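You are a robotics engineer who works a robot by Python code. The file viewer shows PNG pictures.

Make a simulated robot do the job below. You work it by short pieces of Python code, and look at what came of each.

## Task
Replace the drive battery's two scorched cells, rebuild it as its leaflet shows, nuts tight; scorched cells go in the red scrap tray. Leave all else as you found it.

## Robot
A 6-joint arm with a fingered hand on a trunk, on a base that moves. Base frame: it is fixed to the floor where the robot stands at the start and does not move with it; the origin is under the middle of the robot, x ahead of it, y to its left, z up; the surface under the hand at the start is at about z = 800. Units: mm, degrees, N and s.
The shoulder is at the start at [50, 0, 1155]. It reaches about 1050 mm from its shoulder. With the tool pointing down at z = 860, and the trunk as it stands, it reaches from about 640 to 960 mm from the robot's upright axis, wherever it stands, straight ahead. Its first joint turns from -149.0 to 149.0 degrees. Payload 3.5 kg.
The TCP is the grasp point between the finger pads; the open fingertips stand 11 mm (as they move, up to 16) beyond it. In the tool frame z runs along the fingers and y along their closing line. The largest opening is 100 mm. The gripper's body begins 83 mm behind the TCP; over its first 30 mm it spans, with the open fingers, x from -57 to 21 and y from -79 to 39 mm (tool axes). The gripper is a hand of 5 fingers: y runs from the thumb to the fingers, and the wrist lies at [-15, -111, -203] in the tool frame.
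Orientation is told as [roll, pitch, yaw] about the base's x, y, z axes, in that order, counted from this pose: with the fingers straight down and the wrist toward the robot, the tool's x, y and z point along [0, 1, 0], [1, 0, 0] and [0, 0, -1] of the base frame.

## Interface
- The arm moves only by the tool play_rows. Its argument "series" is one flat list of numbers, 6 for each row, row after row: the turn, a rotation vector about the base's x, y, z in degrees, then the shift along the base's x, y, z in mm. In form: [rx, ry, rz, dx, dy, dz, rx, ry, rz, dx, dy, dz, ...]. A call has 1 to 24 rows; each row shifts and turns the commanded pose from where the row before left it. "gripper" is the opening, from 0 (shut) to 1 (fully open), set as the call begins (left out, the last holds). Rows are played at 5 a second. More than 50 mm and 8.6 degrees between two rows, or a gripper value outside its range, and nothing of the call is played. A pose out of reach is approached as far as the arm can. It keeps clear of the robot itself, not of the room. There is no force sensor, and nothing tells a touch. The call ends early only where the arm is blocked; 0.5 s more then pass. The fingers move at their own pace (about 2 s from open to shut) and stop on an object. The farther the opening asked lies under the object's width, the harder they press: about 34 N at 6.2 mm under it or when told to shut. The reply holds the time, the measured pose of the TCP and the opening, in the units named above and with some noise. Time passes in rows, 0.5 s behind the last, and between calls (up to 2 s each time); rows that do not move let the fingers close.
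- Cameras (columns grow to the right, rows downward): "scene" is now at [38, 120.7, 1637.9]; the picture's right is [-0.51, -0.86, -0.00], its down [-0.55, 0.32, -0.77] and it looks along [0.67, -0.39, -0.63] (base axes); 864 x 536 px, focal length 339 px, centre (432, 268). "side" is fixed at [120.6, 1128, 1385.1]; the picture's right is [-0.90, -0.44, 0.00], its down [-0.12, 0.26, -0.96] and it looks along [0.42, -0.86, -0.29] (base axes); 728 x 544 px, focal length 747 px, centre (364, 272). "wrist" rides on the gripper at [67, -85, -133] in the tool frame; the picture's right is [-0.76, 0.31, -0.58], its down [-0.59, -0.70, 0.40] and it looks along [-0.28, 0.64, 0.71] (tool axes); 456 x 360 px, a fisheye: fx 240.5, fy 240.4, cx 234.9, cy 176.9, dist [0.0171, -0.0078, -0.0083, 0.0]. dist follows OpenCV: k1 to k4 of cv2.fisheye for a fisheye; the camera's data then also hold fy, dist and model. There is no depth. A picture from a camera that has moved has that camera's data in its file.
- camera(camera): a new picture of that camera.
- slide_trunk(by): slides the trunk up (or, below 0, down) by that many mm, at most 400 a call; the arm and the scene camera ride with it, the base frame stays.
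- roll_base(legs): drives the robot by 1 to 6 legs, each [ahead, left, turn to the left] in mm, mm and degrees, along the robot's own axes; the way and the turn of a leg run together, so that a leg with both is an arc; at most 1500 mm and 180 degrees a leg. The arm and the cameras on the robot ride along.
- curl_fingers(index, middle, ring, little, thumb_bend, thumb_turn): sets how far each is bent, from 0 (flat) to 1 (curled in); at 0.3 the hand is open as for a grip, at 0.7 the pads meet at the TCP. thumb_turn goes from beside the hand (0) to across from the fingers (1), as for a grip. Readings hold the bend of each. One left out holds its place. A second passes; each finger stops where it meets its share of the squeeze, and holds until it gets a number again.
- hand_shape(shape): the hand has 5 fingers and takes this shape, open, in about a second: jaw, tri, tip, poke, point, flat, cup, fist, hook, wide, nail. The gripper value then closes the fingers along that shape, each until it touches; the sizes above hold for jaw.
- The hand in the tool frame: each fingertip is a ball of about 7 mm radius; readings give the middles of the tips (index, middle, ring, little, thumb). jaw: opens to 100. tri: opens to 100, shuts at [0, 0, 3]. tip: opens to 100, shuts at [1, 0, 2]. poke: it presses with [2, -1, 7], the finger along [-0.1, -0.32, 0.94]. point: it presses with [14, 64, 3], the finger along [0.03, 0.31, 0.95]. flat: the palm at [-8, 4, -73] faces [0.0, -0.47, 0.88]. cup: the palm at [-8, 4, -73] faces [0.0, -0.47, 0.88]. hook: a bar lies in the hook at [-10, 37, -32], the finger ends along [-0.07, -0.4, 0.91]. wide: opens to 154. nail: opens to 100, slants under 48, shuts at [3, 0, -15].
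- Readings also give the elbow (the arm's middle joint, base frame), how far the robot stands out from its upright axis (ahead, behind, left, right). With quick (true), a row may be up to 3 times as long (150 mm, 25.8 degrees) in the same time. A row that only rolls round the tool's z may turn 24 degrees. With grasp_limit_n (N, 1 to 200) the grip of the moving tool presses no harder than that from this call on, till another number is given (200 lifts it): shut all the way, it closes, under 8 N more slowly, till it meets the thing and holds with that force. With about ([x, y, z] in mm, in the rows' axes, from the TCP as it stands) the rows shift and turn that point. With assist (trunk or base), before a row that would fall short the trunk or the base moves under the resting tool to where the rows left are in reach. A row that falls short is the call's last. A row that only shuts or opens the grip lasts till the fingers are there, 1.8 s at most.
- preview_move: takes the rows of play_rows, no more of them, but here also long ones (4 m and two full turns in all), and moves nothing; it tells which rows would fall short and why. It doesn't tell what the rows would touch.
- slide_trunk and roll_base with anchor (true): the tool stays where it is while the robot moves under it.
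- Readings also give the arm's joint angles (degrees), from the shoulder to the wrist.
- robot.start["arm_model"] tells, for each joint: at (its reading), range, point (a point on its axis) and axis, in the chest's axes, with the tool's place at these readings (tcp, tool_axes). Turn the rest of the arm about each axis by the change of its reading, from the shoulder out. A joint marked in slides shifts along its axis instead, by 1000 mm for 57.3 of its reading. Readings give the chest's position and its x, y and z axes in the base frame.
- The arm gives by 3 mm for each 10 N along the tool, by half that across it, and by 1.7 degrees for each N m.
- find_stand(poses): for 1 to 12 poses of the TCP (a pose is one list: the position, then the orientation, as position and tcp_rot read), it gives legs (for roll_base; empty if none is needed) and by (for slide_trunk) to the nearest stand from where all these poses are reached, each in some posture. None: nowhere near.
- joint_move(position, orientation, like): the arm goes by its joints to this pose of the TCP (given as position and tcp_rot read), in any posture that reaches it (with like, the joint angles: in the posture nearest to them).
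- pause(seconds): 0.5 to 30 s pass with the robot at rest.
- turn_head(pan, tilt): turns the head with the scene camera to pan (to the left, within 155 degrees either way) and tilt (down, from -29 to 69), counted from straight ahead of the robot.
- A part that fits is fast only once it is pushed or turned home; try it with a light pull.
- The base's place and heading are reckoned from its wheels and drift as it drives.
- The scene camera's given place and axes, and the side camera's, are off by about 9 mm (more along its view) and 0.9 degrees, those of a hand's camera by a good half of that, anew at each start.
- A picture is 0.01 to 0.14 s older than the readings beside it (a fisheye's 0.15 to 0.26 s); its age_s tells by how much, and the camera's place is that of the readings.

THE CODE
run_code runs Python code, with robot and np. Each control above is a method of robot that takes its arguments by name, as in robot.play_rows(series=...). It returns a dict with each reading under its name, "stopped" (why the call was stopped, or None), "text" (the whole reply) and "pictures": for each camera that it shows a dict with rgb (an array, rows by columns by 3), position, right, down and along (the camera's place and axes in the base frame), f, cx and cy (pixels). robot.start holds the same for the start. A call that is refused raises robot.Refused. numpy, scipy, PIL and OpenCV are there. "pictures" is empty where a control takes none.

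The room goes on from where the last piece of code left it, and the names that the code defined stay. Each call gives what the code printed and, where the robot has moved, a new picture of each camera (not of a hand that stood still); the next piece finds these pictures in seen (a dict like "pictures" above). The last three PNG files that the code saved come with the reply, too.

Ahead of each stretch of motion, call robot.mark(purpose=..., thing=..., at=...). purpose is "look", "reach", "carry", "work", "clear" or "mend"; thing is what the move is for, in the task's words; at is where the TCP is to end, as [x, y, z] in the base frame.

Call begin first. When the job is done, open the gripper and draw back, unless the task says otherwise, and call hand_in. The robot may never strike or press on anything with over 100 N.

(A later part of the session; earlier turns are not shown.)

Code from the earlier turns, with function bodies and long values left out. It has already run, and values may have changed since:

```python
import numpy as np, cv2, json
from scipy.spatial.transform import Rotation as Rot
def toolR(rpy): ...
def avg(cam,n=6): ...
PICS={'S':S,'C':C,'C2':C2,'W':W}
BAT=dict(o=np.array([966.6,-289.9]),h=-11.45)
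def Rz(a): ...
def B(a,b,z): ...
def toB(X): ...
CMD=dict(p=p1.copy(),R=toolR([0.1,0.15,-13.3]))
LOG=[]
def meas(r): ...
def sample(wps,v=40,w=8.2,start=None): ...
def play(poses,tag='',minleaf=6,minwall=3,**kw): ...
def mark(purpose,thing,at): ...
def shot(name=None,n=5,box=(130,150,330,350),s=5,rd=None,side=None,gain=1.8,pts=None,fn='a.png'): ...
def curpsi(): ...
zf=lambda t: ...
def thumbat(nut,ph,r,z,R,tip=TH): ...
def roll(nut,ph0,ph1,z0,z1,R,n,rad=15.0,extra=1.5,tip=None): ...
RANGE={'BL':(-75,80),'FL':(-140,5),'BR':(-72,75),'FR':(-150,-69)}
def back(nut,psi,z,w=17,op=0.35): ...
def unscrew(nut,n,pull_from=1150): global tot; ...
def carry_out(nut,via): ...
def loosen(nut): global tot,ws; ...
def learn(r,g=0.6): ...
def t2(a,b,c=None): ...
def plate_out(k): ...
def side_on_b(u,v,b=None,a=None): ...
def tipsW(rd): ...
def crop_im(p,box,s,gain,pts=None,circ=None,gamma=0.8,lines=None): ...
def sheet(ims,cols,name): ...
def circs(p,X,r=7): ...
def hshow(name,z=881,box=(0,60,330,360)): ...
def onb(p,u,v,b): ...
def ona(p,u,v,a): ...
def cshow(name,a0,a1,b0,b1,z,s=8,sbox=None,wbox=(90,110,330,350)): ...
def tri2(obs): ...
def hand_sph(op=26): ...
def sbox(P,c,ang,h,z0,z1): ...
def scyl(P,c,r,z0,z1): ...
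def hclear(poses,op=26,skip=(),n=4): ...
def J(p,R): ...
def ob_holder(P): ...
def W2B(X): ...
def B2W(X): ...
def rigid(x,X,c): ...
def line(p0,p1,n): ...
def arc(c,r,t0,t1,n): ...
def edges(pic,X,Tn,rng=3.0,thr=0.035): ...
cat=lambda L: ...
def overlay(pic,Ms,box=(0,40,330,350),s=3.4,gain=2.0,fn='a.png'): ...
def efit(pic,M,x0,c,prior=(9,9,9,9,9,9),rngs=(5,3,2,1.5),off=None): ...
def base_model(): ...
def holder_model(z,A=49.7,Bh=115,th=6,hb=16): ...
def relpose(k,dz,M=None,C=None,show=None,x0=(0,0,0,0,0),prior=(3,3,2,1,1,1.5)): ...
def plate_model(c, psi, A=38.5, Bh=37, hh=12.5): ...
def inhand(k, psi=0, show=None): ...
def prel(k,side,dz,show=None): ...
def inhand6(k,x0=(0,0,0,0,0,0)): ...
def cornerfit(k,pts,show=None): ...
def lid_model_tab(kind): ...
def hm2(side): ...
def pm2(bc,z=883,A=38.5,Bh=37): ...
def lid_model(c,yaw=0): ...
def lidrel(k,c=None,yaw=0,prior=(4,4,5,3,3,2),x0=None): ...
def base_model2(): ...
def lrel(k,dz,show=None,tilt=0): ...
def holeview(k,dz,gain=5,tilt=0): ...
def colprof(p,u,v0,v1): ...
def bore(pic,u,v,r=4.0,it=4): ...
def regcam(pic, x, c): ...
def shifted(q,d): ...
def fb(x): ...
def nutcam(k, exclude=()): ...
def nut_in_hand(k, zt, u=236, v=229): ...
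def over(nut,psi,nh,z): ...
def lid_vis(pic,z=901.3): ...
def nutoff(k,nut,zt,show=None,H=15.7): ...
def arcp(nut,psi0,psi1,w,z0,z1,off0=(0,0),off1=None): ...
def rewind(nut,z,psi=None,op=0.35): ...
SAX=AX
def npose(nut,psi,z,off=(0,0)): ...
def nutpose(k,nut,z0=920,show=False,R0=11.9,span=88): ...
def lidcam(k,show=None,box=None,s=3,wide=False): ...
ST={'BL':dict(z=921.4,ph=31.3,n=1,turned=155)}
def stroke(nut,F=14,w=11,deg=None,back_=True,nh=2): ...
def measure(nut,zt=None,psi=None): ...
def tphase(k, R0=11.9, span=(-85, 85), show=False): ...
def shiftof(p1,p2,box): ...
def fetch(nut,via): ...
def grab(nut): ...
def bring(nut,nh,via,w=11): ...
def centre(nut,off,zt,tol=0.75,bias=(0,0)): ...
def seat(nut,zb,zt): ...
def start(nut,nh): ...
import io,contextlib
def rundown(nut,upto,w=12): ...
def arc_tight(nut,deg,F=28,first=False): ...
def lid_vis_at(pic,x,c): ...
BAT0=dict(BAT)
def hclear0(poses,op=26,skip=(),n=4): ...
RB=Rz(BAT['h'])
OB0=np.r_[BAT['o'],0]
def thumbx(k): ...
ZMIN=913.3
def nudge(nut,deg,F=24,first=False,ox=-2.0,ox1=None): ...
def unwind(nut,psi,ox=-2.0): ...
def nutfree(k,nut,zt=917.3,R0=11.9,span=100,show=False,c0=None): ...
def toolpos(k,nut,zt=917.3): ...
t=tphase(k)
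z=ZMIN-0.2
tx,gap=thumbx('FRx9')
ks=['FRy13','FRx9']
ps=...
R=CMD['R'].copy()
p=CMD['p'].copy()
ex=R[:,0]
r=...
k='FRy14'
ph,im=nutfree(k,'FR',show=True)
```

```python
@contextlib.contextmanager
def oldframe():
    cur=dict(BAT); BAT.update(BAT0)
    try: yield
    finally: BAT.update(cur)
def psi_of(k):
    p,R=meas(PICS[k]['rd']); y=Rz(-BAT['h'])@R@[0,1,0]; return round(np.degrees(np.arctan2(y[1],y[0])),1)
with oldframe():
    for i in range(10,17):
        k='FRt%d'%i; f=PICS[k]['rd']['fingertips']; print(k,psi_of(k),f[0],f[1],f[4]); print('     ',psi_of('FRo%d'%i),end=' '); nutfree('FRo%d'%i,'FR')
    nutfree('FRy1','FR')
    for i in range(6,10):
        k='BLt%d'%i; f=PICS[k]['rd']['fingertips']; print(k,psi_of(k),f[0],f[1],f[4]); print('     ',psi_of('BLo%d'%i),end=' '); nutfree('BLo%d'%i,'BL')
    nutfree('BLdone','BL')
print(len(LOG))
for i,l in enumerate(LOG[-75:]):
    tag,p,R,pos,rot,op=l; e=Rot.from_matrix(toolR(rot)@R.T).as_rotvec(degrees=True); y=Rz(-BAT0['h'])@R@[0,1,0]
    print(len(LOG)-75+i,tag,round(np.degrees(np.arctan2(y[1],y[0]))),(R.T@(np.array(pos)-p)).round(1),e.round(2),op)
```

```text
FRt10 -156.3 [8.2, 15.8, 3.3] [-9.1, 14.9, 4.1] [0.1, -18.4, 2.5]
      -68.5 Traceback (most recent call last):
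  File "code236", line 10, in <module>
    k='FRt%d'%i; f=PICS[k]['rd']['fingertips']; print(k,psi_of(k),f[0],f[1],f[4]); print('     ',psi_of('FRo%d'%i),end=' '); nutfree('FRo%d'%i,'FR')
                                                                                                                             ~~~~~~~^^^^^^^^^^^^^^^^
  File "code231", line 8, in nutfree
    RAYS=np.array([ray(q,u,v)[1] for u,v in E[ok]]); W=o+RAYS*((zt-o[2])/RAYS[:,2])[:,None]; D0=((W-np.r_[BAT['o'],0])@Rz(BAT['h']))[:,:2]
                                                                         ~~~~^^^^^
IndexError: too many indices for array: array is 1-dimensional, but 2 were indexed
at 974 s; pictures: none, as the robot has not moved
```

```python
print(BAT)
def tr(f,*a,**k):
    try: return f(*a,**k)
    except Exception as e: print('fail',e)
with oldframe():
    for i in range(10,17):
        k='FRt%d'%i; f=PICS[k]['rd']['fingertips']; print(k,psi_of(k),f[0],f[1],f[4]); print('     ',psi_of('FRo%d'%i),end=' '); tr(nutpose,'FRo%d'%i,'FR',918)
    tr(nutpose,'FRy1','FR',917.5)
    for i in range(6,10):
        k='BLt%d'%i; f=PICS[k]['rd']['fingertips']; print(k,psi_of(k),f[0],f[1],f[4]); print('     ',psi_of('BLo%d'%i),end=' '); tr(nutpose,'BLo%d'%i,'BL',918)
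    tr(nutpose,'BLdone','BL',917.5)
print(len(LOG))
for i,l in enumerate(LOG[-75:]):
    tag,p,R,pos,rot,op=l; e=Rot.from_matrix(toolR(rot)@R.T).as_rotvec(degrees=True); y=Rz(-BAT0['h'])@R@[0,1,0]
    print(len(LOG)-75+i,tag,round(np.degrees(np.arctan2(y[1],y[0]))),(R.T@(np.array(pos)-p)).round(1),e.round(2),op)
```

```text
{'o': array([ 973.02, -295.86]), 'h': np.float64(-6.6486991105043)}
FRt10 -156.3 [8.2, 15.8, 3.3] [-9.1, 14.9, 4.1] [0.1, -18.4, 2.5]
      -68.5 FRo10 lid [-2.8  3.5 -3.8  0.6  0.7 -0.9] c [ 5. -0.] top z 936.49 phase 10.2 amp 0.89 n 14 res 0.11 TCP [  1.7  -3.8 921.1]
FRt11 -156.3 [9.0, 15.1, 4.2] [-8.6, 15.8, 3.6] [-1.1, -16.9, 3.3]
      -68.5 FRo11 lid [ 1.2 -0.1  0.6 -0.  -0.1 -2.9] c [0. 0.] top z 946.91 phase 45.4 amp 26.88 n 10 res 0.92 TCP [ -2.    0.3 912.5]
FRt12 -156.3 [9.9, 14.1, 4.0] [-8.1, 15.3, 3.8] [-0.8, -18.1, 3.2]
      -68.4 FRo12 lid [-4.4  2.7 -3.8  0.6  0.6 -4.3] c [9.8 0. ] top z 922.49 phase 26.5 amp 11.59 n 18 res 0.86 TCP [  5.2  -3.9 918.9]
FRt13 -156.3 [8.6, 15.3, 4.3] [-9.8, 12.7, 3.3] [-1.6, -15.7, 2.3]
      -68.5 fail too many indices for array: array is 1-dimensional, but 2 were indexed
FRt14 -156.5 [9.3, 15.1, 4.3] [-8.8, 13.2, 1.6] [0.1, -12.6, 2.4]
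      -68.6 FRo14 lid [ 1.3 -0.1  0.6  0.1 -0.1 -4.1] c [ 9.4 31.7] top z 966.91 phase 20.4 amp 8.14 n 29 res 0.94 TCP [ -1.7   0.4 913.2]
FRt15 -156.4 [9.3, 14.1, 3.7] [-9.2, 15.1, 2.8] [-2.6, -18.9, 2.9]
      -68.4 fail too many indices for array: array is 1-dimensional, but 2 were indexed
FRt16 -156.6 [8.2, 12.1, 3.1] [-9.5, 10.5, 1.9] [-1.8, -14.1, 2.2]
      -68.6 fail too many indices for array: array is 1-dimensional, but 2 were indexed
fail too many indices for array: array is 1-dimensional, but 2 were indexed
BLt6 -74.6 [8.7, 14.6, 4.0] [-10.7, 13.7, 2.6] [-1.8, -17.7, 2.8]
      80.3 BLo6 lid [-1.   0.5  0.2 -0.1  0.4  0.8] c [ 0.1 -2.2] top z 919.67 phase 6.5 amp 1.03 n 66 res 0.13 TCP [  1.7  -1.4 917.5]
BLt7 -74.5 [8.7, 13.5, 4.0] [-8.6, 13.0, 3.9] [0.1, -18.9, 2.8]
      80.3 BLo7 lid [-0.6  1.5  0.4 -0.1  0.4 -4.3] c [ 1.2 -1.2] top z 917.65 phase 33.6 amp 1.06 n 67 res 0.08 TCP [  1.3  -2.1 918.2]
BLt8 -74.3 [9.1, 15.3, 4.3] [-9.6, 14.9, 2.7] [1.5, -16.6, 4.0]
      80.5 BLo8 lid [-0.7  0.2 -0.7 -0.   0.4 -2.6] c [ 0.1 -2.3] top z 918.87 phase 4.0 amp 0.95 n 61 res 0.13 TCP [  0.5  -2.7 915.8]
BLt9 -74.5 [8.8, 15.1, 3.3] [-8.8, 15.5, 2.7] [0.2, -16.8, 1.8]
      80.6 BLo9 lid [-0.2  1.2 -0.5 -0.   0.5 -3.8] c [ 0.2 -2.5] top z 918.05 phase 11.5 amp 1.01 n 61 res 0.09 TCP [ -0.1  -1.6 914.4]
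BLdone lid [-2.2  2.5  1.3 -0.5 -0.1 -4.1] c [-0.1 -1.2] top z 921.32 phase 29.1 amp 1.04 n 61 res 0.13 TCP [  0.8  -2.  930.3]
355
280 turn -75 [-0.4 -0.2 -1.6] [-0.42  0.27  0.72] 16.3
281   back 80 [-0.3 -1.9 -0.3] [ 0.15 -0.16  0.52] 35.5
282 turn -75 [ 0.6 -0.3 -1.2] [-0.28 -0.32  0.52] 15.0
283   back 80 [-0.5  0.6 -1.3] [ 0.12 -0.26  0.42] 35.1
284 tight 35 [-1.3 -1.  -0.4] [ 0.11 -0.5   0.02] 11.7
285 tight -10 [-0.7  0.6 -2. ] [ 0.06 -0.67  0.12] 13.7
286 tight -55 [-0.6  0.8 -1.9] [-0.41 -0.07  0.12] 13.7
287 tight -75 [ 0.1  0.1 -0.3] [-0.43  0.37  0.72] 13.7
288   back 80 [0.1 0.1 0.1] [ 0.19 -0.07  0.62] 35.5
289 tight 40 [-1.4 -0.2  0.5] [ 0.19 -0.35  0.42] 12.0
290 tight 28 [-3.9 -1.7 -0.3] [-0.1  -0.35  0.42] 12.9
291 tight 6 [-4.1 -0.8  0.5] [-0.13 -0.29  0.52] 12.4
292 tight -9 [-7.   1.4 -1. ] [-0.61 -0.21  0.52] 11.7
293  -9 [ 0.8 -1.4 -1.8] [-0.2  -0.25  0.42] 37.1
294  -65 [-0.2  0.1  0.2] [-0.32  0.02  0.42] 36.8
295  -65 [-0.2  0.1  0.1] [-0.32  0.02  0.42] 21.1
296  -69 [-0.7  0.2 -0.9] [-0.21  0.06  0.22] 19.9
297  -69 [-0.7  0.7 -0.5] [-0.21  0.06  0.22] 19.9
298  -69 [ 0.4 -1.  -0.8] [-0.21  0.06  0.22] 19.9
299  -69 [-0.5 -0.2  0.2] [-0.12  0.08  0.22] 20.0
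300  -69 [ 0.9 -0.  -3.2] [-0.21  0.06  0.22] 20.0
301 turn -157 [ 0.2 -0.7 -3.3] [-0.28  0.35  0.42] 19.5
302   back -69 [-0.2 -0.6  0.5] [-0.45  0.23  0.42] 37.3
303 turn -157 [-0.8 -0.1  0.5] [0.15 0.24 0.32] 19.6
304   back -69 [-0.2 -0.2 -1.2] [-0.56  0.31  0.52] 34.7
305 turn -157 [ 0.  -0.1 -0.6] [0.01 0.41 0.52] 17.9
306   back -69 [ 0.2  0.6 -0.6] [-0.28  0.46  0.42] 35.9
307 turn -157 [ 1.1 -0.7  0. ] [0.13 0.34 0.32] 18.9
308   back -69 [-1.  -0.7 -0.8] [-0.56  0.31  0.22] 36.1
309 turn -157 [0.5 0.1 0.5] [-0.13  0.59  0.32] 15.7
310   back -69 [0.4 0.4 0.3] [-0.28  0.46  0.42] 34.7
311 turn -157 [ 0.1 -0.5  0.2] [0.19 0.55 0.22] 17.1
312   back -69 [ 0.4  0.3 -0.3] [-0.45  0.22  0.52] 35.0
313 turn -157 [ 0.5 -1.5 -0.1] [-0.16  0.27  0.22] 17.4
314   back -69 [-0.3  0.6 -1.1] [-0.46  0.32  0.62] 35.0
315 turn -157 [ 0.  -0.4  0.1] [-0.04  0.2   0.42] 20.0
316   back -69 [ 1.  -0.   0.9] [-0.5   0.52  0.52] 35.1
317 turn -157 [ 0.3 -0.5  0.7] [0.08 0.12 0.42] 18.4
318   back -69 [-0.  -0.6 -1.5] [-0.28  0.46  0.42] 35.4
319 turn -157 [-0.3 -0.6 -0. ] [0.03 0.31 0.72] 18.6
320   back -69 [-0.5 -0.3 -2.7] [-0.46  0.32  0.52] 35.6
321 turn -157 [-1.1 -0.1  1.3] [-0.04  0.2   0.72] 15.8
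322   back -69 [ 0.1 -0.7  1.2] [-0.56  0.31  0.52] 35.1
323 turn -157 [-0.3 -0.1 -0.1] [-0.2   0.47  0.72] 16.2
324   back -69 [ 1.   1.2 -1.2] [-0.38  0.44  0.62] 33.6
325 turn -157 [-1.1 -1.3  0.5] [-0.22  0.57  0.72] 17.7
326   back -69 [-0.9  0.2 -0.2] [-0.33  0.14  0.52] 33.6
327 turn -157 [ 0.9 -1.1  0. ] [0.08 0.12 0.52] 16.1
328   back -69 [ 0.5 -0.6  0. ] [-0.17  0.38  0.42] 35.3
329 turn -157 [-0.3 -0.6 -0.6] [0.37 0.18 0.62] 16.9
330   back -69 [ 0.2 -0.  -0.8] [-0.43  0.13  0.62] 36.7
331 turn -157 [-0.1  0.1 -0.6] [0.03 0.31 0.42] 14.8
332   back -69 [-0.3 -0.7  0.1] [-0.37  0.34  0.42] 34.2
333 tight -113 [-1.2  0.9 -1.1] [-0.89  0.12  0.32] 3.6
334 open -113 [ 0.5  1.  -0.9] [-0.22  0.03  0.42] 34.1
335 tight -157 [-2.2  3.5  1.1] [0.27 0.67 0.42] 0.2
336 open -113 [ 0.6 -0.1  1.7] [-0.17  0.47  0.82] 35.5
337  -58 [ 0.5 -0.6  0.2] [-0.17  0.15  0.25] 35.5
338 tight -80 [-5.5  0.8  0.6] [-0.2   0.3   0.55] 3.4
339 open -80 [-1.   0.9  0.9] [-0.3   0.3   0.75] 35.6
340 set -80 [ 0.1  0.  -0.7] [-0.3   0.3   0.75] 35.6
341 tight -92 [1.8 0.3 0.3] [-0.45  0.3   0.45] 13.0
342 tight -102 [ 2.3  0.6 -0.7] [-0.19  0.08  0.85] 11.1
343 tight -112 [ 2.6 -0.4 -1.3] [-0.42  0.27  0.85] 10.9
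344 tight -122 [ 2.5 -0.6 -1.1] [-0.3   0.27  0.95] 10.3
345 back -60 [ 0.9  0.7 -1.5] [-0.58  0.43  0.65] 36.9
346 set -60 [-0.2 -1.8 -1.6] [-0.42  0.28  0.45] 36.9
347 tight -72 [ 4.6  0.8 -1.3] [-0.52  0.13  0.65] 3.8
348 ease -72 [-0.8  4.2 -1.1] [-0.46  0.44  0.65] 3.9
349 open -72 [-1.3 -0.7 -0.8] [-0.46  0.44  0.65] 40.6
350 back -62 [ 0.4  1.5 -0.9] [-0.47  0.16  0.75] 40.6
351 centre -55 [-0.4 -0.8 -0.3] [-0.45  0.01  0.65] 40.7
352 close -55 [-1.2  0.3  1.1] [-0.53  0.2   0.65] 13.0
353 tight -65 [-4.6 -0.6 -0.7] [-0.49  0.29  0.35] 2.1
354 open -65 [-0.8 -0.3  0.6] [-0.46  0.19  0.75] 36.4
at 974 s; pictures: none, as the robot has not moved
```

```python
print(RB)
@contextlib.contextmanager
def oldframe():
    global RB
    cur=dict(BAT); rb=RB.copy(); BAT.update(BAT0); RB=Rz(BAT0['h'])
    try: yield
    finally: BAT.update(cur); RB=rb
with oldframe():
    for i in range(1,17):
        k='FRt%d'%i; f=PICS[k]['rd']['fingertips']; print(k,psi_of(k),f[0],f[1],f[4]); print('     ',psi_of('FRo%d'%i),end=' '); tr(nutpose,'FRo%d'%i,'FR',921.9-i*0.25)
    tr(nutpose,'FRy1','FR',917.5)
    for i in range(1,10):
        k='BLt%d'%i; f=PICS[k]['rd']['fingertips']; print(k,psi_of(k),f[0],f[1],f[4]); print('     ',psi_of('BLo%d'%i),end=' '); tr(nutpose,'BLo%d'%i,'BL',921.9-i*0.43)
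    tr(nutpose,'BLdone','BL',917.5)
```

```text
[[ 0.99  0.12  0.  ]
 [-0.12  0.99 -0.  ]
 [-0.    0.    1.  ]]
FRt1 -156.6 [9.9, 15.1, 3.9] [-8.4, 14.8, 3.3] [0.1, -16.4, 2.1]
      -68.6 FRo1 lid [ 1.7 -1.7  2.9 -0.3 -0.1  3.7] c [ 8.1 -0.1] top z 938.62 phase 26.9 amp 0.71 n 34 res 0.13 TCP [ -2.7   1.8 914.4]
FRt2 -156.7 [7.7, 15.8, 2.3] [-9.6, 15.2, 4.3] [-0.8, -17.1, 1.9]
      -68.5 FRo2 lid [ 1.5  3.6 -2.1  0.6  0.6  0.5] c [-0.  0.] top z 923.73 phase 34.6 amp 8.61 n 11 res 0.29 TCP [ -2.4  -3.9 920.8]
FRt3 -156.5 [9.3, 15.5, 4.3] [-9.7, 15.6, 4.3] [0.1, -17.8, 2.1]
      -68.6 FRo3 lid [ 2.5 -0.4  1.6 -0.2 -0.1  2.8] c [ 7.8 -0.1] top z 924.42 phase 19.4 amp 4.67 n 15 res 0.38 TCP [ -2.7  -0.5 915.7]
FRt4 -156.7 [9.0, 15.4, 3.4] [-9.5, 15.6, 3.9] [0.2, -17.3, 3.2]
      -68.8 FRo4 lid [ 1.8  0.1  0.7 -0.2 -0.1  3.3] c [12.1 -0. ] top z 930.18 phase 29.0 amp 7.51 n 24 res 0.62 TCP [ -3.5  -0.2 916.5]
FRt5 -156.7 [9.6, 13.5, 4.4] [-7.4, 15.6, 4.2] [-1.7, -18.0, 4.1]
      -68.6 FRo5 lid [ 1.4 -0.3  3.2  0.1 -0.2  2.7] c [12.5  0.1] top z 932.78 phase 58.1 amp 4.56 n 41 res 1.8 TCP [ -1.5  -0.3 912.8]
FRt6 -156.8 [9.2, 15.2, 4.3] [-8.5, 16.1, 4.0] [0.1, -17.3, 2.6]
      -68.5 FRo6 lid [ 0.2  0.   1.7 -0.  -0.1  1.1] c [ 8.2 -0. ] top z 939.47 phase 24.8 amp 3.51 n 11 res 0.19 TCP [ -0.3  -0.5 914.4]
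FRt7 -156.8 [8.1, 14.7, 4.0] [-8.1, 16.4, 4.0] [-1.2, -16.7, 2.4]
      -68.4 FRo7 lid [ 0.6 -2.9  2.3 -0.2 -0.1  1.9] c [ 1.5 -0. ] top z 936.09 phase 25.3 amp 0.4 n 12 res 0.06 TCP [ -1.3   1.8 913.9]
FRt8 -156.6 [9.1, 16.3, 3.1] [-8.7, 16.8, 4.2] [0.6, -16.5, 3.6]
      -68.5 FRo8 lid [-0.5 -1.1  1.3 -0.  -0.   0.1] c [17.5  0. ] top z 943.71 phase 10.6 amp 1.39 n 28 res 0.37 TCP [  0.8   1.  912.8]
FRt9 -156.6 [10.3, 15.1, 2.7] [-9.3, 15.0, 4.1] [-0.2, -17.7, 3.4]
      -68.6 FRo9 lid [ 1.4  0.1  3.1 -0.1 -0.2  3.4] c [0.1 0. ] top z 912.26 phase 27.6 amp 11.3 n 19 res 1.06 TCP [ -2.3   0.1 913.1]
FRt10 -156.3 [8.2, 15.8, 3.3] [-9.1, 14.9, 4.1] [0.1, -18.4, 2.5]
      -68.5 FRo10 lid [ 3.3  3.2 -0.9  0.3  0.5  3.4] c [-0.4  5.1] top z 926.4 phase 30.9 amp 10.84 n 22 res 0.6 TCP [ -4.4  -3.5 918.2]
FRt11 -156.3 [9.0, 15.1, 4.2] [-8.6, 15.8, 3.6] [-1.1, -16.9, 3.3]
      -68.5 FRo11 lid [ 0.5  4.  -3.   0.4  0.5  0. ] c [15.7 -0. ] top z 931.42 phase 17.9 amp 11.83 n 3 res 0.01 TCP [ -1.2  -3.8 916.1]
FRt12 -156.3 [9.9, 14.1, 4.0] [-8.1, 15.3, 3.8] [-0.8, -18.1, 3.2]
      -68.4 FRo12 lid [ 1.5  2.5 -1.4  0.4  0.5 -0.5] c [ 8.5 -0. ] top z 906.81 phase 56.4 amp 9.89 n 16 res 0.35 TCP [ -0.7  -3.7 916.5]
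FRt13 -156.3 [8.6, 15.3, 4.3] [-9.8, 12.7, 3.3] [-1.6, -15.7, 2.3]
      -68.5 FRo13 lid [-1.2  2.3 -2.4  0.5  0.7 -1.5] c [0. 0.] top z 919.58 phase 41.4 amp 46.53 n 1 res 0.0 TCP [ -0.2  -3.2 916.4]
FRt14 -156.5 [9.3, 15.1, 4.3] [-8.8, 13.2, 1.6] [0.1, -12.6, 2.4]
      -68.6 FRo14 lid [ 0.1  2.6 -2.1  0.5  0.6 -1.4] c [20.9  0. ] top z 929.88 phase 58.8 amp 2.04 n 19 res 0.3 TCP [ -0.5  -2.3 915.9]
FRt15 -156.4 [9.3, 14.1, 3.7] [-9.2, 15.1, 2.8] [-2.6, -18.9, 2.9]
      -68.4 FRo15 lid [-0.4  2.3 -2.   0.5  0.7 -1.4] c [4.6 0. ] top z 933.29 phase 41.3 amp 1.88 n 16 res 0.2 TCP [ -0.   -2.5 916.6]
FRt16 -156.6 [8.2, 12.1, 3.1] [-9.5, 10.5, 1.9] [-1.8, -14.1, 2.2]
      -68.6 FRo16 lid [-0.5  2.9 -2.6  0.5  0.6 -1.5] c [12.6  0. ] top z 936.74 phase 1.9 amp 3.8 n 21 res 0.79 TCP [ -0.7  -2.7 916.3]
FRy1 lid [ 1.2  2.7 -1.2  0.  -0.4 -0.1] c [0. 0.] top z 877.33 phase 9.7 amp 23.72 n 6 res 0.35 TCP [ -1.8  -4.3 915.7]
BLt1 -74.8 [8.9, 14.9, 3.1] [-8.7, 14.4, 3.1] [0.7, -17.0, 2.5]
      80.0 BLo1 lid [-8.6  3.1  0.3 -0.1  0.1  2.3] c [ 0.1 -7.4] top z 929.42 phase 20.2 amp 2.16 n 24 res 0.23 TCP [  8.1  -3.8 918.4]
BLt2 -74.6 [8.7, 14.3, 3.1] [-9.3, 15.3, 3.0] [-0.5, -17.3, 2.6]
      80.4 BLo2 lid [-1.4  2.6  0.4  0.1 -0.1 -0.6] c [-0. -0.] top z 919.23 phase 59.3 amp 1.11 n 8 res 0.06 TCP [  1.3  -3.1 917.7]
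BLt3 -74.6 [9.5, 15.6, 2.9] [-8.7, 15.4, 3.1] [-1.1, -17.6, 2.4]
      80.0 BLo3 lid [-8.1  3.6  0.3  0.1  0.3  5.7] c [ 0.1 -0.5] top z 924.11 phase 28.3 amp 5.31 n 20 res 0.41 TCP [  9.5  -4.4 917.9]
BLt4 -74.5 [9.4, 14.8, 3.3] [-9.0, 14.9, 3.0] [-1.6, -16.6, 2.5]
      80.4 BLo4 lid [-8.4  3.2  1.3 -0.   0.3  3.7] c [ 0.1 -0.6] top z 931.21 phase 16.0 amp 4.58 n 25 res 0.26 TCP [  8.7  -4.5 917.7]
BLt5 -74.7 [7.4, 16.1, 2.9] [-7.6, 16.0, 2.8] [-1.0, -17.3, 2.6]
      80.4 BLo5 lid [-8.3  2.6 -0.6 -0.1  0.   1.5] c [-0.2 -0. ] top z 922.59 phase 31.9 amp 6.07 n 25 res 0.87 TCP [  8.6  -4.2 918.6]
BLt6 -74.6 [8.7, 14.6, 4.0] [-10.7, 13.7, 2.6] [-1.8, -17.7, 2.8]
      80.3 BLo6 lid [-8.8  2.9  0.3  0.1  0.3  5.3] c [ 0. -0.] top z 869.73 phase 17.6 amp 51.91 n 3 res 0.23 TCP [  9.5  -3.8 917.4]
BLt7 -74.5 [8.7, 13.5, 4.0] [-8.6, 13.0, 3.9] [0.1, -18.9, 2.8]
      80.3 BLo7 lid [-0.8  2.9  1.1  0.  -0.1 -0.9] c [ 0. -0.] top z 916.12 phase 17.0 amp 2.11 n 20 res 0.11 TCP [  1.4  -3.5 917.5]
BLt8 -74.3 [9.1, 15.3, 4.3] [-9.6, 14.9, 2.7] [1.5, -16.6, 4.0]
      80.5 fail too many indices for array: array is 1-dimensional, but 2 were indexed
BLt9 -74.5 [8.8, 15.1, 3.3] [-8.8, 15.5, 2.7] [0.2, -16.8, 1.8]
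      80.6 BLo9 lid [-7.3  3.5 -0.7  0.   0.3  0. ] c [ 3.5 -8. ] top z 922.57 phase 13.2 amp 0.51 n 29 res 0.1 TCP [  7.   -3.9 914.6]
fail too many indices for array: array is 1-dimensional, but 2 were indexed
at 974 s; pictures: none, as the robot has not moved
```

```python
print(OB0)
@contextlib.contextmanager
def oldframe(F=None):
    global RB,OB0
    F=F or BAT0
    cur=dict(BAT); rb=RB.copy(); ob=OB0.copy(); BAT.update(F); RB=Rz(F['h']); OB0=np.r_[F['o'],0]
    try: yield
    finally: BAT.update(cur); RB=rb; OB0=ob
def q_(f,*a,**k):
    buf=io.StringIO()
    with contextlib.redirect_stdout(buf):
        try: r=f(*a,**k)
        except Exception as e: r=(np.nan,np.nan)
    return r,buf.getvalue()
with oldframe():
    for n,N,dz in (('FR',16,0.25),('BL',9,0.43)):
        prev=None
        for i in range(1,N+1):
            k='%st%d'%(n,i); f=PICS[k]['rd']['fingertips']; r,s=q_(nutpose,'%so%d'%(n,i),n,921.9-i*dz); d=88 if n=='FR' else 155
            slip=None if prev is None else round((r[1]-(prev-d)+30)%60-30,1); prev=r[1]
            print(k,'top',round(r[0],1),'phase',round(r[1],1),'slip',slip,f[0],f[1],f[4])
        k='FRy1' if n=='FR' else 'BLdone'; print(q_(nutpose,k,n,917.5)[1])
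for k in ['FRy2','FRy3','FRy4','FRy11','FRy13','FRy14']: print(q_(nutpose,k,'FR',917.5)[1],end='')
```

```text
[ 973.02 -295.86    0.  ]
FRt1 top 921.4 phase 9.1 slip None [9.9, 15.1, 3.9] [-8.4, 14.8, 3.3] [0.1, -16.4, 2.1]
FRt2 top 920.3 phase 40.6 slip -0.5 [7.7, 15.8, 2.3] [-9.6, 15.2, 4.3] [-0.8, -17.1, 1.9]
FRt3 top 920.4 phase 14.1 slip 1.5 [9.3, 15.5, 4.3] [-9.7, 15.6, 4.3] [0.1, -17.8, 2.1]
FRt4 top 920.4 phase 45.7 slip -0.4 [9.0, 15.4, 3.4] [-9.5, 15.6, 3.9] [0.2, -17.3, 3.2]
FRt5 top 919.6 phase 16.4 slip -1.3 [9.6, 13.5, 4.4] [-7.4, 15.6, 4.2] [-1.7, -18.0, 4.1]
FRt6 top 918.8 phase 46.0 slip -2.4 [9.2, 15.2, 4.3] [-8.5, 16.1, 4.0] [0.1, -17.3, 2.6]
FRt7 top 919.2 phase 15.7 slip -2.3 [8.1, 14.7, 4.0] [-8.1, 16.4, 4.0] [-1.2, -16.7, 2.4]
FRt8 top 918.6 phase 44.8 slip -2.9 [9.1, 16.3, 3.1] [-8.7, 16.8, 4.2] [0.6, -16.5, 3.6]
FRt9 top 918.8 phase 16.2 slip -0.6 [10.3, 15.1, 2.7] [-9.3, 15.0, 4.1] [-0.2, -17.7, 3.4]
FRt10 top 918.4 phase 45.3 slip -3.0 [8.2, 15.8, 3.3] [-9.1, 14.9, 4.1] [0.1, -18.4, 2.5]
FRt11 top 917.7 phase 14.9 slip -2.4 [9.0, 15.1, 4.2] [-8.6, 15.8, 3.6] [-1.1, -16.9, 3.3]
FRt12 top 917.2 phase 46.3 slip -0.6 [9.9, 14.1, 4.0] [-8.1, 15.3, 3.8] [-0.8, -18.1, 3.2]
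FRt13 top 921.6 phase 27.5 slip 9.3 [8.6, 15.3, 4.3] [-9.8, 12.7, 3.3] [-1.6, -15.7, 2.3]
FRt14 top 917.8 phase 10.0 slip 10.4 [9.3, 15.1, 4.3] [-8.8, 13.2, 1.6] [0.1, -12.6, 2.4]
FRt15 top 918.5 phase 48.4 slip 6.4 [9.3, 14.1, 3.7] [-9.2, 15.1, 2.8] [-2.6, -18.9, 2.9]
FRt16 top 919.2 phase 20.9 slip 0.5 [8.2, 12.1, 3.1] [-9.5, 10.5, 1.9] [-1.8, -14.1, 2.2]
FRy1 lid [-2.9 -0.8  0.6  0.2 -0.4 -0.3] c [ 0.6 -0.5] top z 917.7 phase 37.8 amp 0.92 n 63 res 0.08 TCP [  2.4  -0.7 913.9]

BLt1 top 921.4 phase 31.4 slip None [8.9, 14.9, 3.1] [-8.7, 14.4, 3.1] [0.7, -17.0, 2.5]
BLt2 top 921.0 phase 0.6 slip 4.2 [8.7, 14.3, 3.1] [-9.3, 15.3, 3.0] [-0.5, -17.3, 2.6]
BLt3 top 917.6 phase 34.3 slip 8.7 [9.5, 15.6, 2.9] [-8.7, 15.4, 3.1] [-1.1, -17.6, 2.4]
BLt4 top 920.4 phase 2.4 slip 3.1 [9.4, 14.8, 3.3] [-9.0, 14.9, 3.0] [-1.6, -16.6, 2.5]
BLt5 top 919.9 phase 31.1 slip 3.7 [7.4, 16.1, 2.9] [-7.6, 16.0, 2.8] [-1.0, -17.3, 2.6]
BLt6 top 919.6 phase 2.0 slip 5.9 [8.7, 14.6, 4.0] [-10.7, 13.7, 2.6] [-1.8, -17.7, 2.8]
BLt7 top 919.1 phase 29.0 slip 2.0 [8.7, 13.5, 4.0] [-8.6, 13.0, 3.9] [0.1, -18.9, 2.8]
BLt8 top 918.6 phase 58.7 slip 4.6 [9.1, 15.3, 4.3] [-9.6, 14.9, 2.7] [1.5, -16.6, 4.0]
BLt9 top 917.7 phase 6.7 slip -16.9 [8.8, 15.1, 3.3] [-8.8, 15.5, 2.7] [0.2, -16.8, 1.8]
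BLdone lid [-2.1  0.3  1.9 -0.5 -0.3  0.4] c [0.2 0.3] top z 919.73 phase 25.1 amp 1.02 n 72 res 0.11 TCP [  0.7   0.2 929.7]

FRy2 lid [-0.9 -0.5  0.2  0.1 -0.2  0. ] c [ 0.4 -0.3] top z 917.29 phase 6.8 amp 1.04 n 72 res 0.1 TCP [-15.6   8.4 924.1]
FRy3 lid [ 0.2 -0.1 -1.7  0.4 -0.3  0.2] c [0.3 0.1] top z 917.12 phase 7.1 amp 0.94 n 66 res 0.23 TCP [ -0.6   0.3 915.1]
FRy4 lid [ 0.3 -0.   0.1 -0.2  0.   0.2] c [ 1.3 -0. ] top z 917.34 phase 5.4 amp 0.99 n 72 res 0.11 TCP [ -1.8  -1.5 913. ]
FRy11 lid [ 0.4 -1.8  0.   0.3 -0.3  2.1] c [ 0.3 -0. ] top z 917.07 phase 34.1 amp 0.99 n 68 res 0.13 TCP [  2.8   1.9 915.4]
FRy13 lid [-4.4 -1.8 -0.5  0.4 -0.3 -0.4] c [0.4 0.1] top z 917.0 phase 30.2 amp 1.12 n 72 res 0.2 TCP [  0.3  -0.3 913.8]
FRy14 lid [-4.5 -2.6 -0.5  0.4 -0.4 -0.4] c [ 0.2 -0. ] top z 917.03 phase 35.2 amp 1.02 n 72 res 0.12 TCP [ -0.5   1.  918. ]
at 974 s; pictures: none, as the robot has not moved
```

```python
import types
fs=[(v.__code__.co_filename,k) for k,v in globals().items() if isinstance(v,types.FunctionType) and v.__code__.co_filename.startswith('code')]
print(sorted(fs,key=lambda x:int(x[0][4:])))
for i,l in enumerate(LOG[:135]):
    tag,p,R,pos,rot,op=l; e=Rot.from_matrix(toolR(rot)@R.T).as_rotvec(degrees=True); y=Rz(-BAT0['h'])@R@[0,1,0]
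    with oldframe(): pb=toB(p)
    print(i,tag,round(np.degrees(np.arctan2(y[1],y[0]))),pb.round(1),(R.T@(np.array(pos)-p)).round(1),e[2].round(2),op)
```

```text
d'), ('code231', 'nutfree'), ('code233', 'toolpos'), ('code236', 'psi_of'), ('code237', 'tr'), ('code239', 'q_')]
0  -30 [  -9.6  -50.  1050. ] [-0.9  0.7  1.3] 0.05 99.7
1  -65 [ 37.3  99.8 950. ] [0.8 0.8 0.4] -0.15 43.8
2  -72 [ 35.4 100.2 915.3] [0.3 0.5 1.1] 0.02 39.0
3  -72 [ 35.4 100.2 915.3] [ 0.7 -0.3  1.7] 0.02 14.5
4  -42 [ 35.4 100.2 915.3] [1.  0.2 1.2] -0.38 11.0
5  -42 [ 35.4 100.2 915.3] [0.9 0.2 1.2] -0.38 11.0
6  78 [ 35.4 100.2 915.8] [ 0.8 -1.4  1.6] 0.02 12.9
7  78 [ 35.4 100.2 915.8] [ 0.5 -1.3  1.7] 0.02 12.8
8  -72 [ 35.4 100.2 915.8] [-0.9 -1.   1.9] 0.22 39.2
9  78 [ 35.4 100.2 916.3] [-0.6 -2.   1.1] 0.12 13.6
10  78 [ 35.4 100.2 918.3] [-0.8 -1.8  2.8] 0.12 13.5
11 back -72 [ 35.9  99.8 916.7] [-0.   0.5  2.2] 0.02 37.4
12 turn 78 [ 35.9  99.8 920.2] [ 1.  -1.7  4.1] 0.12 9.9
13  78 [ 35.9  99.8 920.2] [-0.4  0.1  4.4] 0.02 13.0
14 back -72 [ 35.9  99.8 917.2] [-0.   0.4  1.9] 0.32 34.2
15 turn 78 [ 35.9  99.8 920.7] [-1.9 -0.9  3.3] 0.32 11.4
16 back -72 [ 35.9  99.8 917.6] [0.4 0.6 2.4] -0.08 36.3
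17 turn 78 [ 35.9  99.8 921.1] [-2.6  3.   1.7] 0.42 0.3
18  78 [ 35.9  99.8 921.1] [-0.9 -0.5  2.8] 0.02 40.2
19  78 [ 35.9  99.8 918.7] [0.7 0.5 1.5] 0.02 39.5
20  78 [ 35.9  99.8 917.7] [-0.1 -0.8  2.8] 0.02 20.5
21  78 [ 35.9  99.8 922.2] [-0.2  0.2  6.1] 0.02 18.4
22  78 [ 35.9  99.8 918.2] [ 0.4 -1.1  2.1] 0.02 18.4
23 back -72 [ 35.9  99.8 918.2] [-0.7  0.7  1.7] 0.22 37.1
24  78 [ 35.9  99.8 921.7] [0.8 1.1 5.2] 0.02 15.0
25 back -72 [ 35.9  99.8 918.5] [-0.9 -0.4  1.8] 0.02 37.7
26 turn 78 [ 35.9  99.8 922. ] [-0.6 -1.5  5.1] 0.22 17.9
27 back -72 [ 35.9  99.8 918.9] [-0.5  0.2  2.7] -0.08 37.2
28 turn 78 [ 35.9  99.8 922.4] [ 0.  -0.6  5.8] 0.12 18.3
29 back -72 [ 35.9  99.8 919.3] [ 0.2 -0.5  4. ] 0.02 37.0
30 turn 78 [ 35.9  99.8 922.8] [0.6 1.5 5.2] 0.12 17.0
31  78 [ 35.9  99.8 926.8] [-0.4 -1.4  8.2] 0.12 16.7
32  78 [ 36.2  99.3 921. ] [1.3 0.6 4.3] 0.12 16.8
33 back -72 [ 36.2  99.3 921.2] [-0.8 -1.1  4.3] -0.08 36.4
34 turn 78 [ 36.8  98.8 926. ] [ 0.5 -0.6  7. ] 0.22 18.5
35 back -72 [ 36.8  98.8 922.4] [-0.4  0.6  3.9] 0.22 36.4
36 turn 78 [ 36.4  99.4 926.5] [-1.4 -0.   3.4] 0.12 17.9
37  -65 [ 47.7 200.  833.6] [-1.   1.   2.4] 0.02 17.7
38  -65 [ 48.2 200.8 815.2] [-1.2  0.2  1.4] 0.32 17.8
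39  -65 [ 48.2 200.8 815.2] [-0.2 -0.1  3.7] 0.32 39.2
40  -65 [ 48.2 200.8 815.2] [-0.2 -0.1  3.7] 0.32 39.2
41  -135 [-36.1  99.5 933.4] [ 0.6 -0.   2.3] 0.12 39.2
42  -135 [-36.6 100.2 916.8] [1.6 0.2 2.3] 0.12 39.2
43  -90 [-37.  100.6 916.8] [-1.3  0.1  2.8] 0.32 12.8
44  -105 [-37.  100.6 916.8] [-0.8  0.4  3.5] 0.22 37.1
45  -105 [-41.   98.4 919.5] [-1.1  0.4  2.4] 0.12 35.9
46  -105 [-41.4  89.3 917.6] [-0.5 -1.3  1.4] 0.12 36.4
47  -105 [-47.6  88.4 917.6] [-0.9 -3.1  2.9] 0.12 36.4
48  -105 [-52.8  85.  917.6] [-2.7 -0.6  2.1] 0.32 33.5
49  -105 [-37.8  99.  919.6] [1.2 0.1 2.5] 0.12 36.0
50   back -140 [-35.7 100.1 918. ] [-0.2  1.1  3.1] -0.18 36.0
51   turn 5 [-35.6 100.1 918.8] [-0.4 -1.   3.6] 0.32 18.5
52   back -140 [-35.6 100.1 918.7] [0.6 0.3 1.6] 0.12 35.1
53   turn 5 [-36.1 100.2 918.5] [ 0.3 -1.3  3.5] 0.22 16.6
54   back -140 [-36.1 100.2 918.4] [ 0.1 -0.5  2. ] -0.08 35.5
55   turn 5 [-36.4  99.8 918.8] [-0.6 -0.1  3.8] 0.52 15.6
56   back -140 [-36.4  99.8 918.8] [0.2 0.9 3.6] 0.02 34.2
57   turn 5 [-36.2 100.  920. ] [-1.1 -0.8  4.7] 0.52 20.3
58   back -140 [-36.2 100.  919.9] [0.7 1.2 4.4] 0.32 36.6
59   turn 5 [-36.  100.5 921.1] [-0.4 -0.9  3.6] 0.42 18.1
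60   back -140 [-36.  100.5 921.1] [0.9 0.4 5.3] 0.22 34.8
61   turn 5 [-36.4 100.5 925.9] [-0.6 -0.3  6.6] 0.12 19.3
62   back -140 [-36.4 100.5 922.3] [ 0.5 -0.1  4.6] 0.32 35.1
63   turn 5 [-36.6 100.2 926.4] [-0.3 -1.3  6.4] 0.42 18.9
64   back -140 [-36.6 100.2 922.8] [0.1 2.5 4.7] 0.02 36.2
65   turn 5 [-35.6 100.8 926.8] [-0.3 -0.5  3.6] 0.32 17.6
66  -65 [  6.8 201.2 830.6] [-1.5  0.2  4.1] 0.62 17.4
67  -65 [  7.1 200.9 816.6] [-0.9  0.5  3.4] 0.62 17.4
68  -65 [  7.1 200.9 816.6] [-1.3  1.   3.6] 0.62 37.0
69  -72 [ 36.9 -98.9 934.1] [-0.8 -1.2  4.1] 0.62 37.0
70  -72 [  35.9 -100.4  918.9] [-0.4  0.1  4.1] 0.12 37.0
71  75 [  35.6 -100.2  919.3] [-0.1 -0.5  4.3] -0.08 13.2
72   back -72 [  35.6 -100.2  919. ] [-0.   1.   4.2] -0.18 35.3
73   turn 75 [ 35.1 -99.7 919.6] [-1.  -1.1  4.4] -0.08 16.9
74   back -72 [ 35.1 -99.7 919.5] [-1.2  0.5  4.9] 0.12 36.2
75   turn 75 [ 35.5 -99.5 920.4] [ 0.8 -1.1  5.8] 0.02 19.3
76   back -72 [ 35.5 -99.5 920.4] [-0.7 -0.6  6.4] -0.18 36.5
77   turn 75 [  35.6 -100.   921.7] [ 0.3 -1.9  5.6] 0.12 22.4
78   back -72 [  35.9 -100.1  921.7] [-0.1  1.7  5.9] 0.22 35.6
79   turn 75 [ 35.4 -99.4 922.4] [-0.4 -1.2  6.2] 0.02 15.8
80   back -72 [ 35.4 -99.4 922.3] [-1.2 -0.1  6.7] -0.08 34.5
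81   turn 75 [ 35.9 -99.7 923.3] [-1.3 -1.   7.8] 0.02 15.2
82   back -72 [ 35.9 -99.7 923.2] [-1.   0.   6.8] -0.08 32.5
83   turn 75 [ 36.  -99.9 924. ] [0.5 0.1 6.5] -0.08 16.2
84   back -72 [ 36.  -99.9 923.9] [-1.2  0.5  8. ] 0.22 36.4
85   turn 75 [ 36.1 -99.6 925.2] [-0.4 -1.4  7.9] -0.08 20.2
86   back -72 [ 36.1 -99.6 925.1] [-0.2  0.1  8.5] 0.02 36.2
87   turn 75 [ 35.7 -99.9 929.7] [ 0.7 -0.4  9.2] 0.12 19.0
88   back -72 [ 35.7 -99.9 926.1] [-0.4 -0.1  7.5] 0.22 37.8
89   turn 75 [  35.6 -100.1  929.9] [ 0.7 -1.6  6.6] 0.12 17.6
90  -65 [-36. 200. 826.] [-0. -0.  0.] 0.22 17.1
91  -65 [-36.  200.  812.3] [ 0.1  0.1 -1. ] 0.22 17.8
92  -65 [-36.  200.  812.3] [-0.   0.1 -0.9] 0.22 35.4
93  -150 [-36.3 -99.6 930. ] [0.4 0.2 0.2] 0.02 35.4
94  -150 [-37.6 -99.3 914.8] [0.2 0.4 1.1] 0.12 35.4
95  -68 [-37.6 -99.3 915.2] [-2.4  3.8  0.6] 0.22 12.1
96   back -150 [-37.6 -99.3 914.8] [-0.2 -0.  -0.8] -0.08 35.3
97   turn -68 [-37.6 -99.3 915.3] [ 0.1  0.6 -0.4] 0.02 17.8
98   back -150 [-37.6 -99.3 915. ] [ 0.9  0.2 -0.5] -0.08 36.8
99   turn -68 [-37.6 -99.3 915.5] [-0.3  0.9  0.1] 0.02 19.1
100   back -150 [-37.6 -99.3 915.3] [ 0.2 -1.2  0.6] -0.18 35.0
101   turn -68 [-37.6 -99.3 915.8] [-1.9  0.7  1.5] 0.12 17.4
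102   back -150 [-37.6 -99.3 915.5] [ 0.4 -0.   0.8] 0.22 33.7
103   turn -68 [-37.6 -99.3 916. ] [-0.1  0.7  1. ] 0.22 18.4
104   back -150 [-37.6 -99.3 915.7] [-0.5 -0.5  0.2] -0.08 34.9
105   turn -68 [-37.6 -99.3 916.2] [-1.6  0.7 -0.6] 0.02 14.5
106   back -150 [-37.4 -99.6 915.9] [ 0.7  0.5 -0.5] 0.02 35.2
107   turn -69 [-37.4 -99.6 916.4] [-2.7  0.7  0. ] 0.32 15.9
108   back -150 [-37.4 -99.6 916.2] [-0.8 -0.2 -0.8] 0.02 34.5
109   turn -69 [-37.4 -99.6 916.7] [ 0.2 -0.5 -0. ] 0.52 17.5
110   back -150 [-37.4 -99.6 916.4] [0.8 0.7 0.1] 0.12 37.3
111   turn -69 [-37.4 -99.6 916.9] [-0.1 -0.5 -0.3] -0.18 17.0
112   back -150 [-37.4 -99.6 916.6] [-2.5 -1.  -1.4] -0.08 34.9
113   turn -69 [-37.4 -99.6 917.1] [ 0.1  1.4 -0.4] 0.12 15.6
114   back -150 [-37.4 -99.6 916.8] [0.2 1.3 0. ] 0.22 33.9
115   turn -69 [-37.4 -99.6 917.3] [ 0.9  0.8 -0.1] 0.12 16.3
116   back -150 [-37.4 -99.6 917.1] [ 1.  -0.4 -0.6] -0.08 34.9
117   turn -69 [-37.4 -99.6 917.6] [-0.8  0.6 -0. ] 0.22 17.7
118   back -150 [-37.4 -99.6 917.3] [-0.1  0.2 -0.7] 0.12 36.8
119   turn -69 [-37.4 -99.6 917.8] [-1.3 -0.5  0.2] 0.32 16.5
120   back -150 [-37.4 -99.6 917.5] [-0.6  0.4 -0.7] -0.08 34.3
121   turn -69 [-37.4 -99.6 918. ] [-0.7 -0.1  0.1] 0.22 17.6
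122   back -150 [-37.4 -99.6 917.7] [0.2 0.3 0.3] -0.18 37.3
123   turn -69 [-37.4 -99.6 918.2] [-0.4 -0.2  0.1] -0.18 18.7
124   back -150 [-37.4 -99.6 918. ] [-0.4  0.3 -0.6] 0.02 35.1
125   turn -69 [-37.4 -99.6 918.5] [-0.8  0.6  0.4] 0.22 16.1
126   back -150 [-37.4 -99.6 918.2] [ 1.2 -1.  -0.1] -0.18 35.0
127   turn -69 [-37.4 -99.6 922.2] [-0.5  0.1  1.9] 0.22 16.5
128   back -150 [-37.4 -99.6 918.4] [-0.6  0.4 -0.2] -0.18 35.4
129   turn -69 [-37.4 -99.6 922.4] [ 0.6 -1.8  0.4] 0.12 17.2
130  -69 [-37.4 -99.6 926.9] [-1.2 -0.1  0.5] -0.08 15.3
131  -65 [-78. 200. 826.] [-0.6  0.   1. ] 0.02 14.9
132  -65 [-78.  200.  812.3] [ 0.2 -0.3 -1.4] -0.08 14.8
133  -65 [-78.  200.  812.3] [ 0.4 -0.5 -0.4] 0.02 37.3
134  0 [ -0.7  -0.  935. ] [-0.1  2.1  0.1] 0.12 36.7
at 974 s; pictures: none, as the robot has not moved
```

```python
SAX['FR']=(-40.0,-102.0)
mark('work','front right nut',B(*SAX['FR'],913.8))
def tstroke(nut,psi0,psi1,F=16,z=913.8,ox=-0.8,w=8,pre=True):
    s=ST[nut]; s['m']=s.get('m',0)+1; k='%sx%d'%(nut,s['m'])
    if pre:
        ps=sample([npose(nut,psi0,z,(ox,0))],v=4,w=8); r=play(ps,tag='set')
    ps=[npose(nut,psi0,z,(ox,0))]*3+arcp(nut,psi0,psi1,w,z,z,(ox,0)); ps+=[ps[-1]]
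    r=play(ps,gripper=0.05,grasp_limit_n=F,tag='tight'); shot(k,box=None,n=4); f=r['fingertips']
    print(k,f[0],f[1],f[4],'shear, gap',np.round(thumbx(k),1)); return k
k=tstroke('FR',-62,-102)
sheet([crop_im(PICS[x],(200,190,280,275),7,2.5) for x in ('FRy14',k)],2,'a.png')
```

```text
set t 974.7 B [ -38.9 -100.8  913.6] err [ 0.4  0.8 -0.2] rot [-0.7  0.2  0.5] open 37.0 chest 1214.3 
tight t 977.3 B [ -39.3 -100.3  912.8] err [-0.1  1.9 -1. ] rot [-0.4  0.1  0.8] open 13.5 chest 1214.3 
FRx11 [8.7, 11.8, 3.2] [-9.7, 11.7, 3.0] [-3.9, -14.5, 1.8] shear, gap [-3.4 26.2]
at 977 s; pictures: scene, wrist, side, a.png
```

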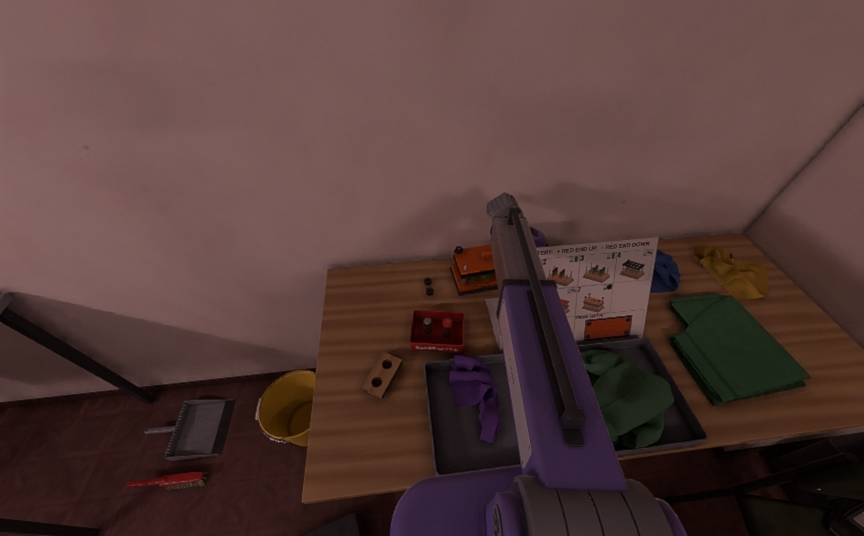

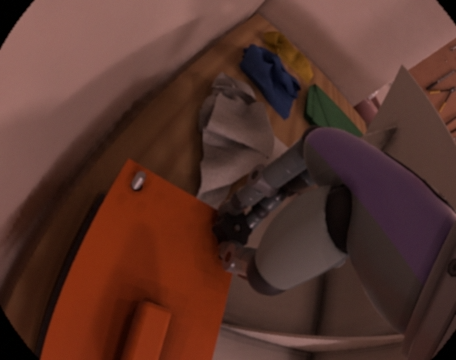

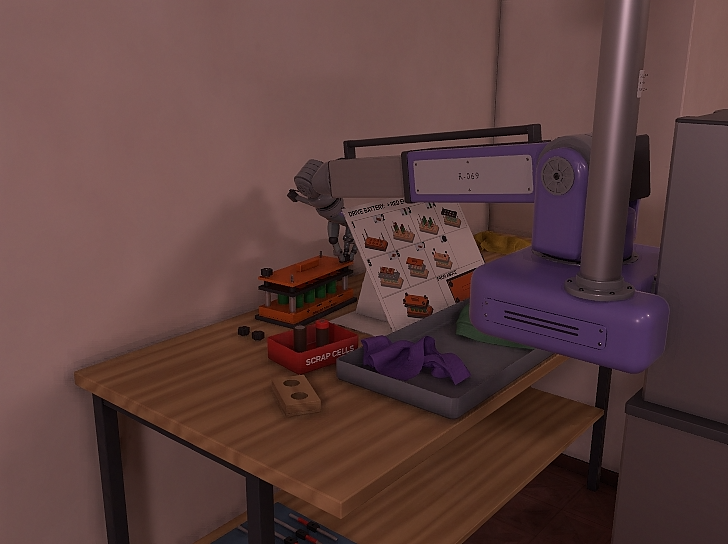

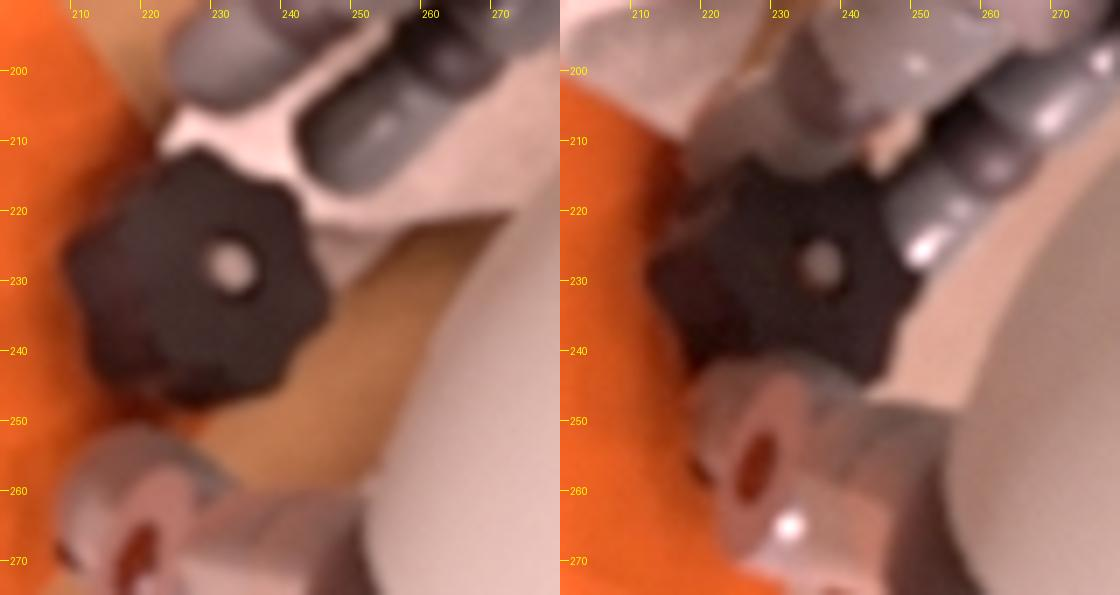

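```python
def tback(nut,psi,z=913.8,ox=-0.8,show=False):
    psi0=curpsi(); s=ST[nut]
    ps=[(CMD['p'],CMD['R'].copy())]*2+arcp(nut,psi0,psi,15,z,z,(ox,0)); ps+=[ps[-1]]
    r=play(ps,gripper=0.35,quick=True,tag='back'); learn(r,0.4); s['y']=s.get('y',10)+1; k='%sy%d'%(nut,s['y'])
    shot(k,box=None,n=8); ph,im=nutfree(k,nut,show=show); return k,ph,im
ST['FR']['y']=14
k,ph,im=tback('FR',-66,show=True); print(q_(nutpose,k,'FR',917.3)[1]); im.save('a.png')
```

```text
back t 980.2 B [ -40.1 -101.4  913.9] err [-0.8  0.3  0.1] rot [-0.1  0.2  0.5] open 35.7 chest 1214.3 
FRy15 lid [-4.6 -2.5 -0.8  0.4 -0.3 -0.5] res 0.1 c [0.4 0.1] R 12.03 phase 15.8 amp 0.96 n 71 res 0.1
FRy15 lid [-4.6 -2.5 -0.8  0.4 -0.3 -0.5] c [0.3 0.1] top z 917.28 phase 15.9 amp 0.98 n 62 res 0.13 TCP [  0.6   1.2 914.7]
at 980 s; pictures: scene, wrist, side, a.png
```

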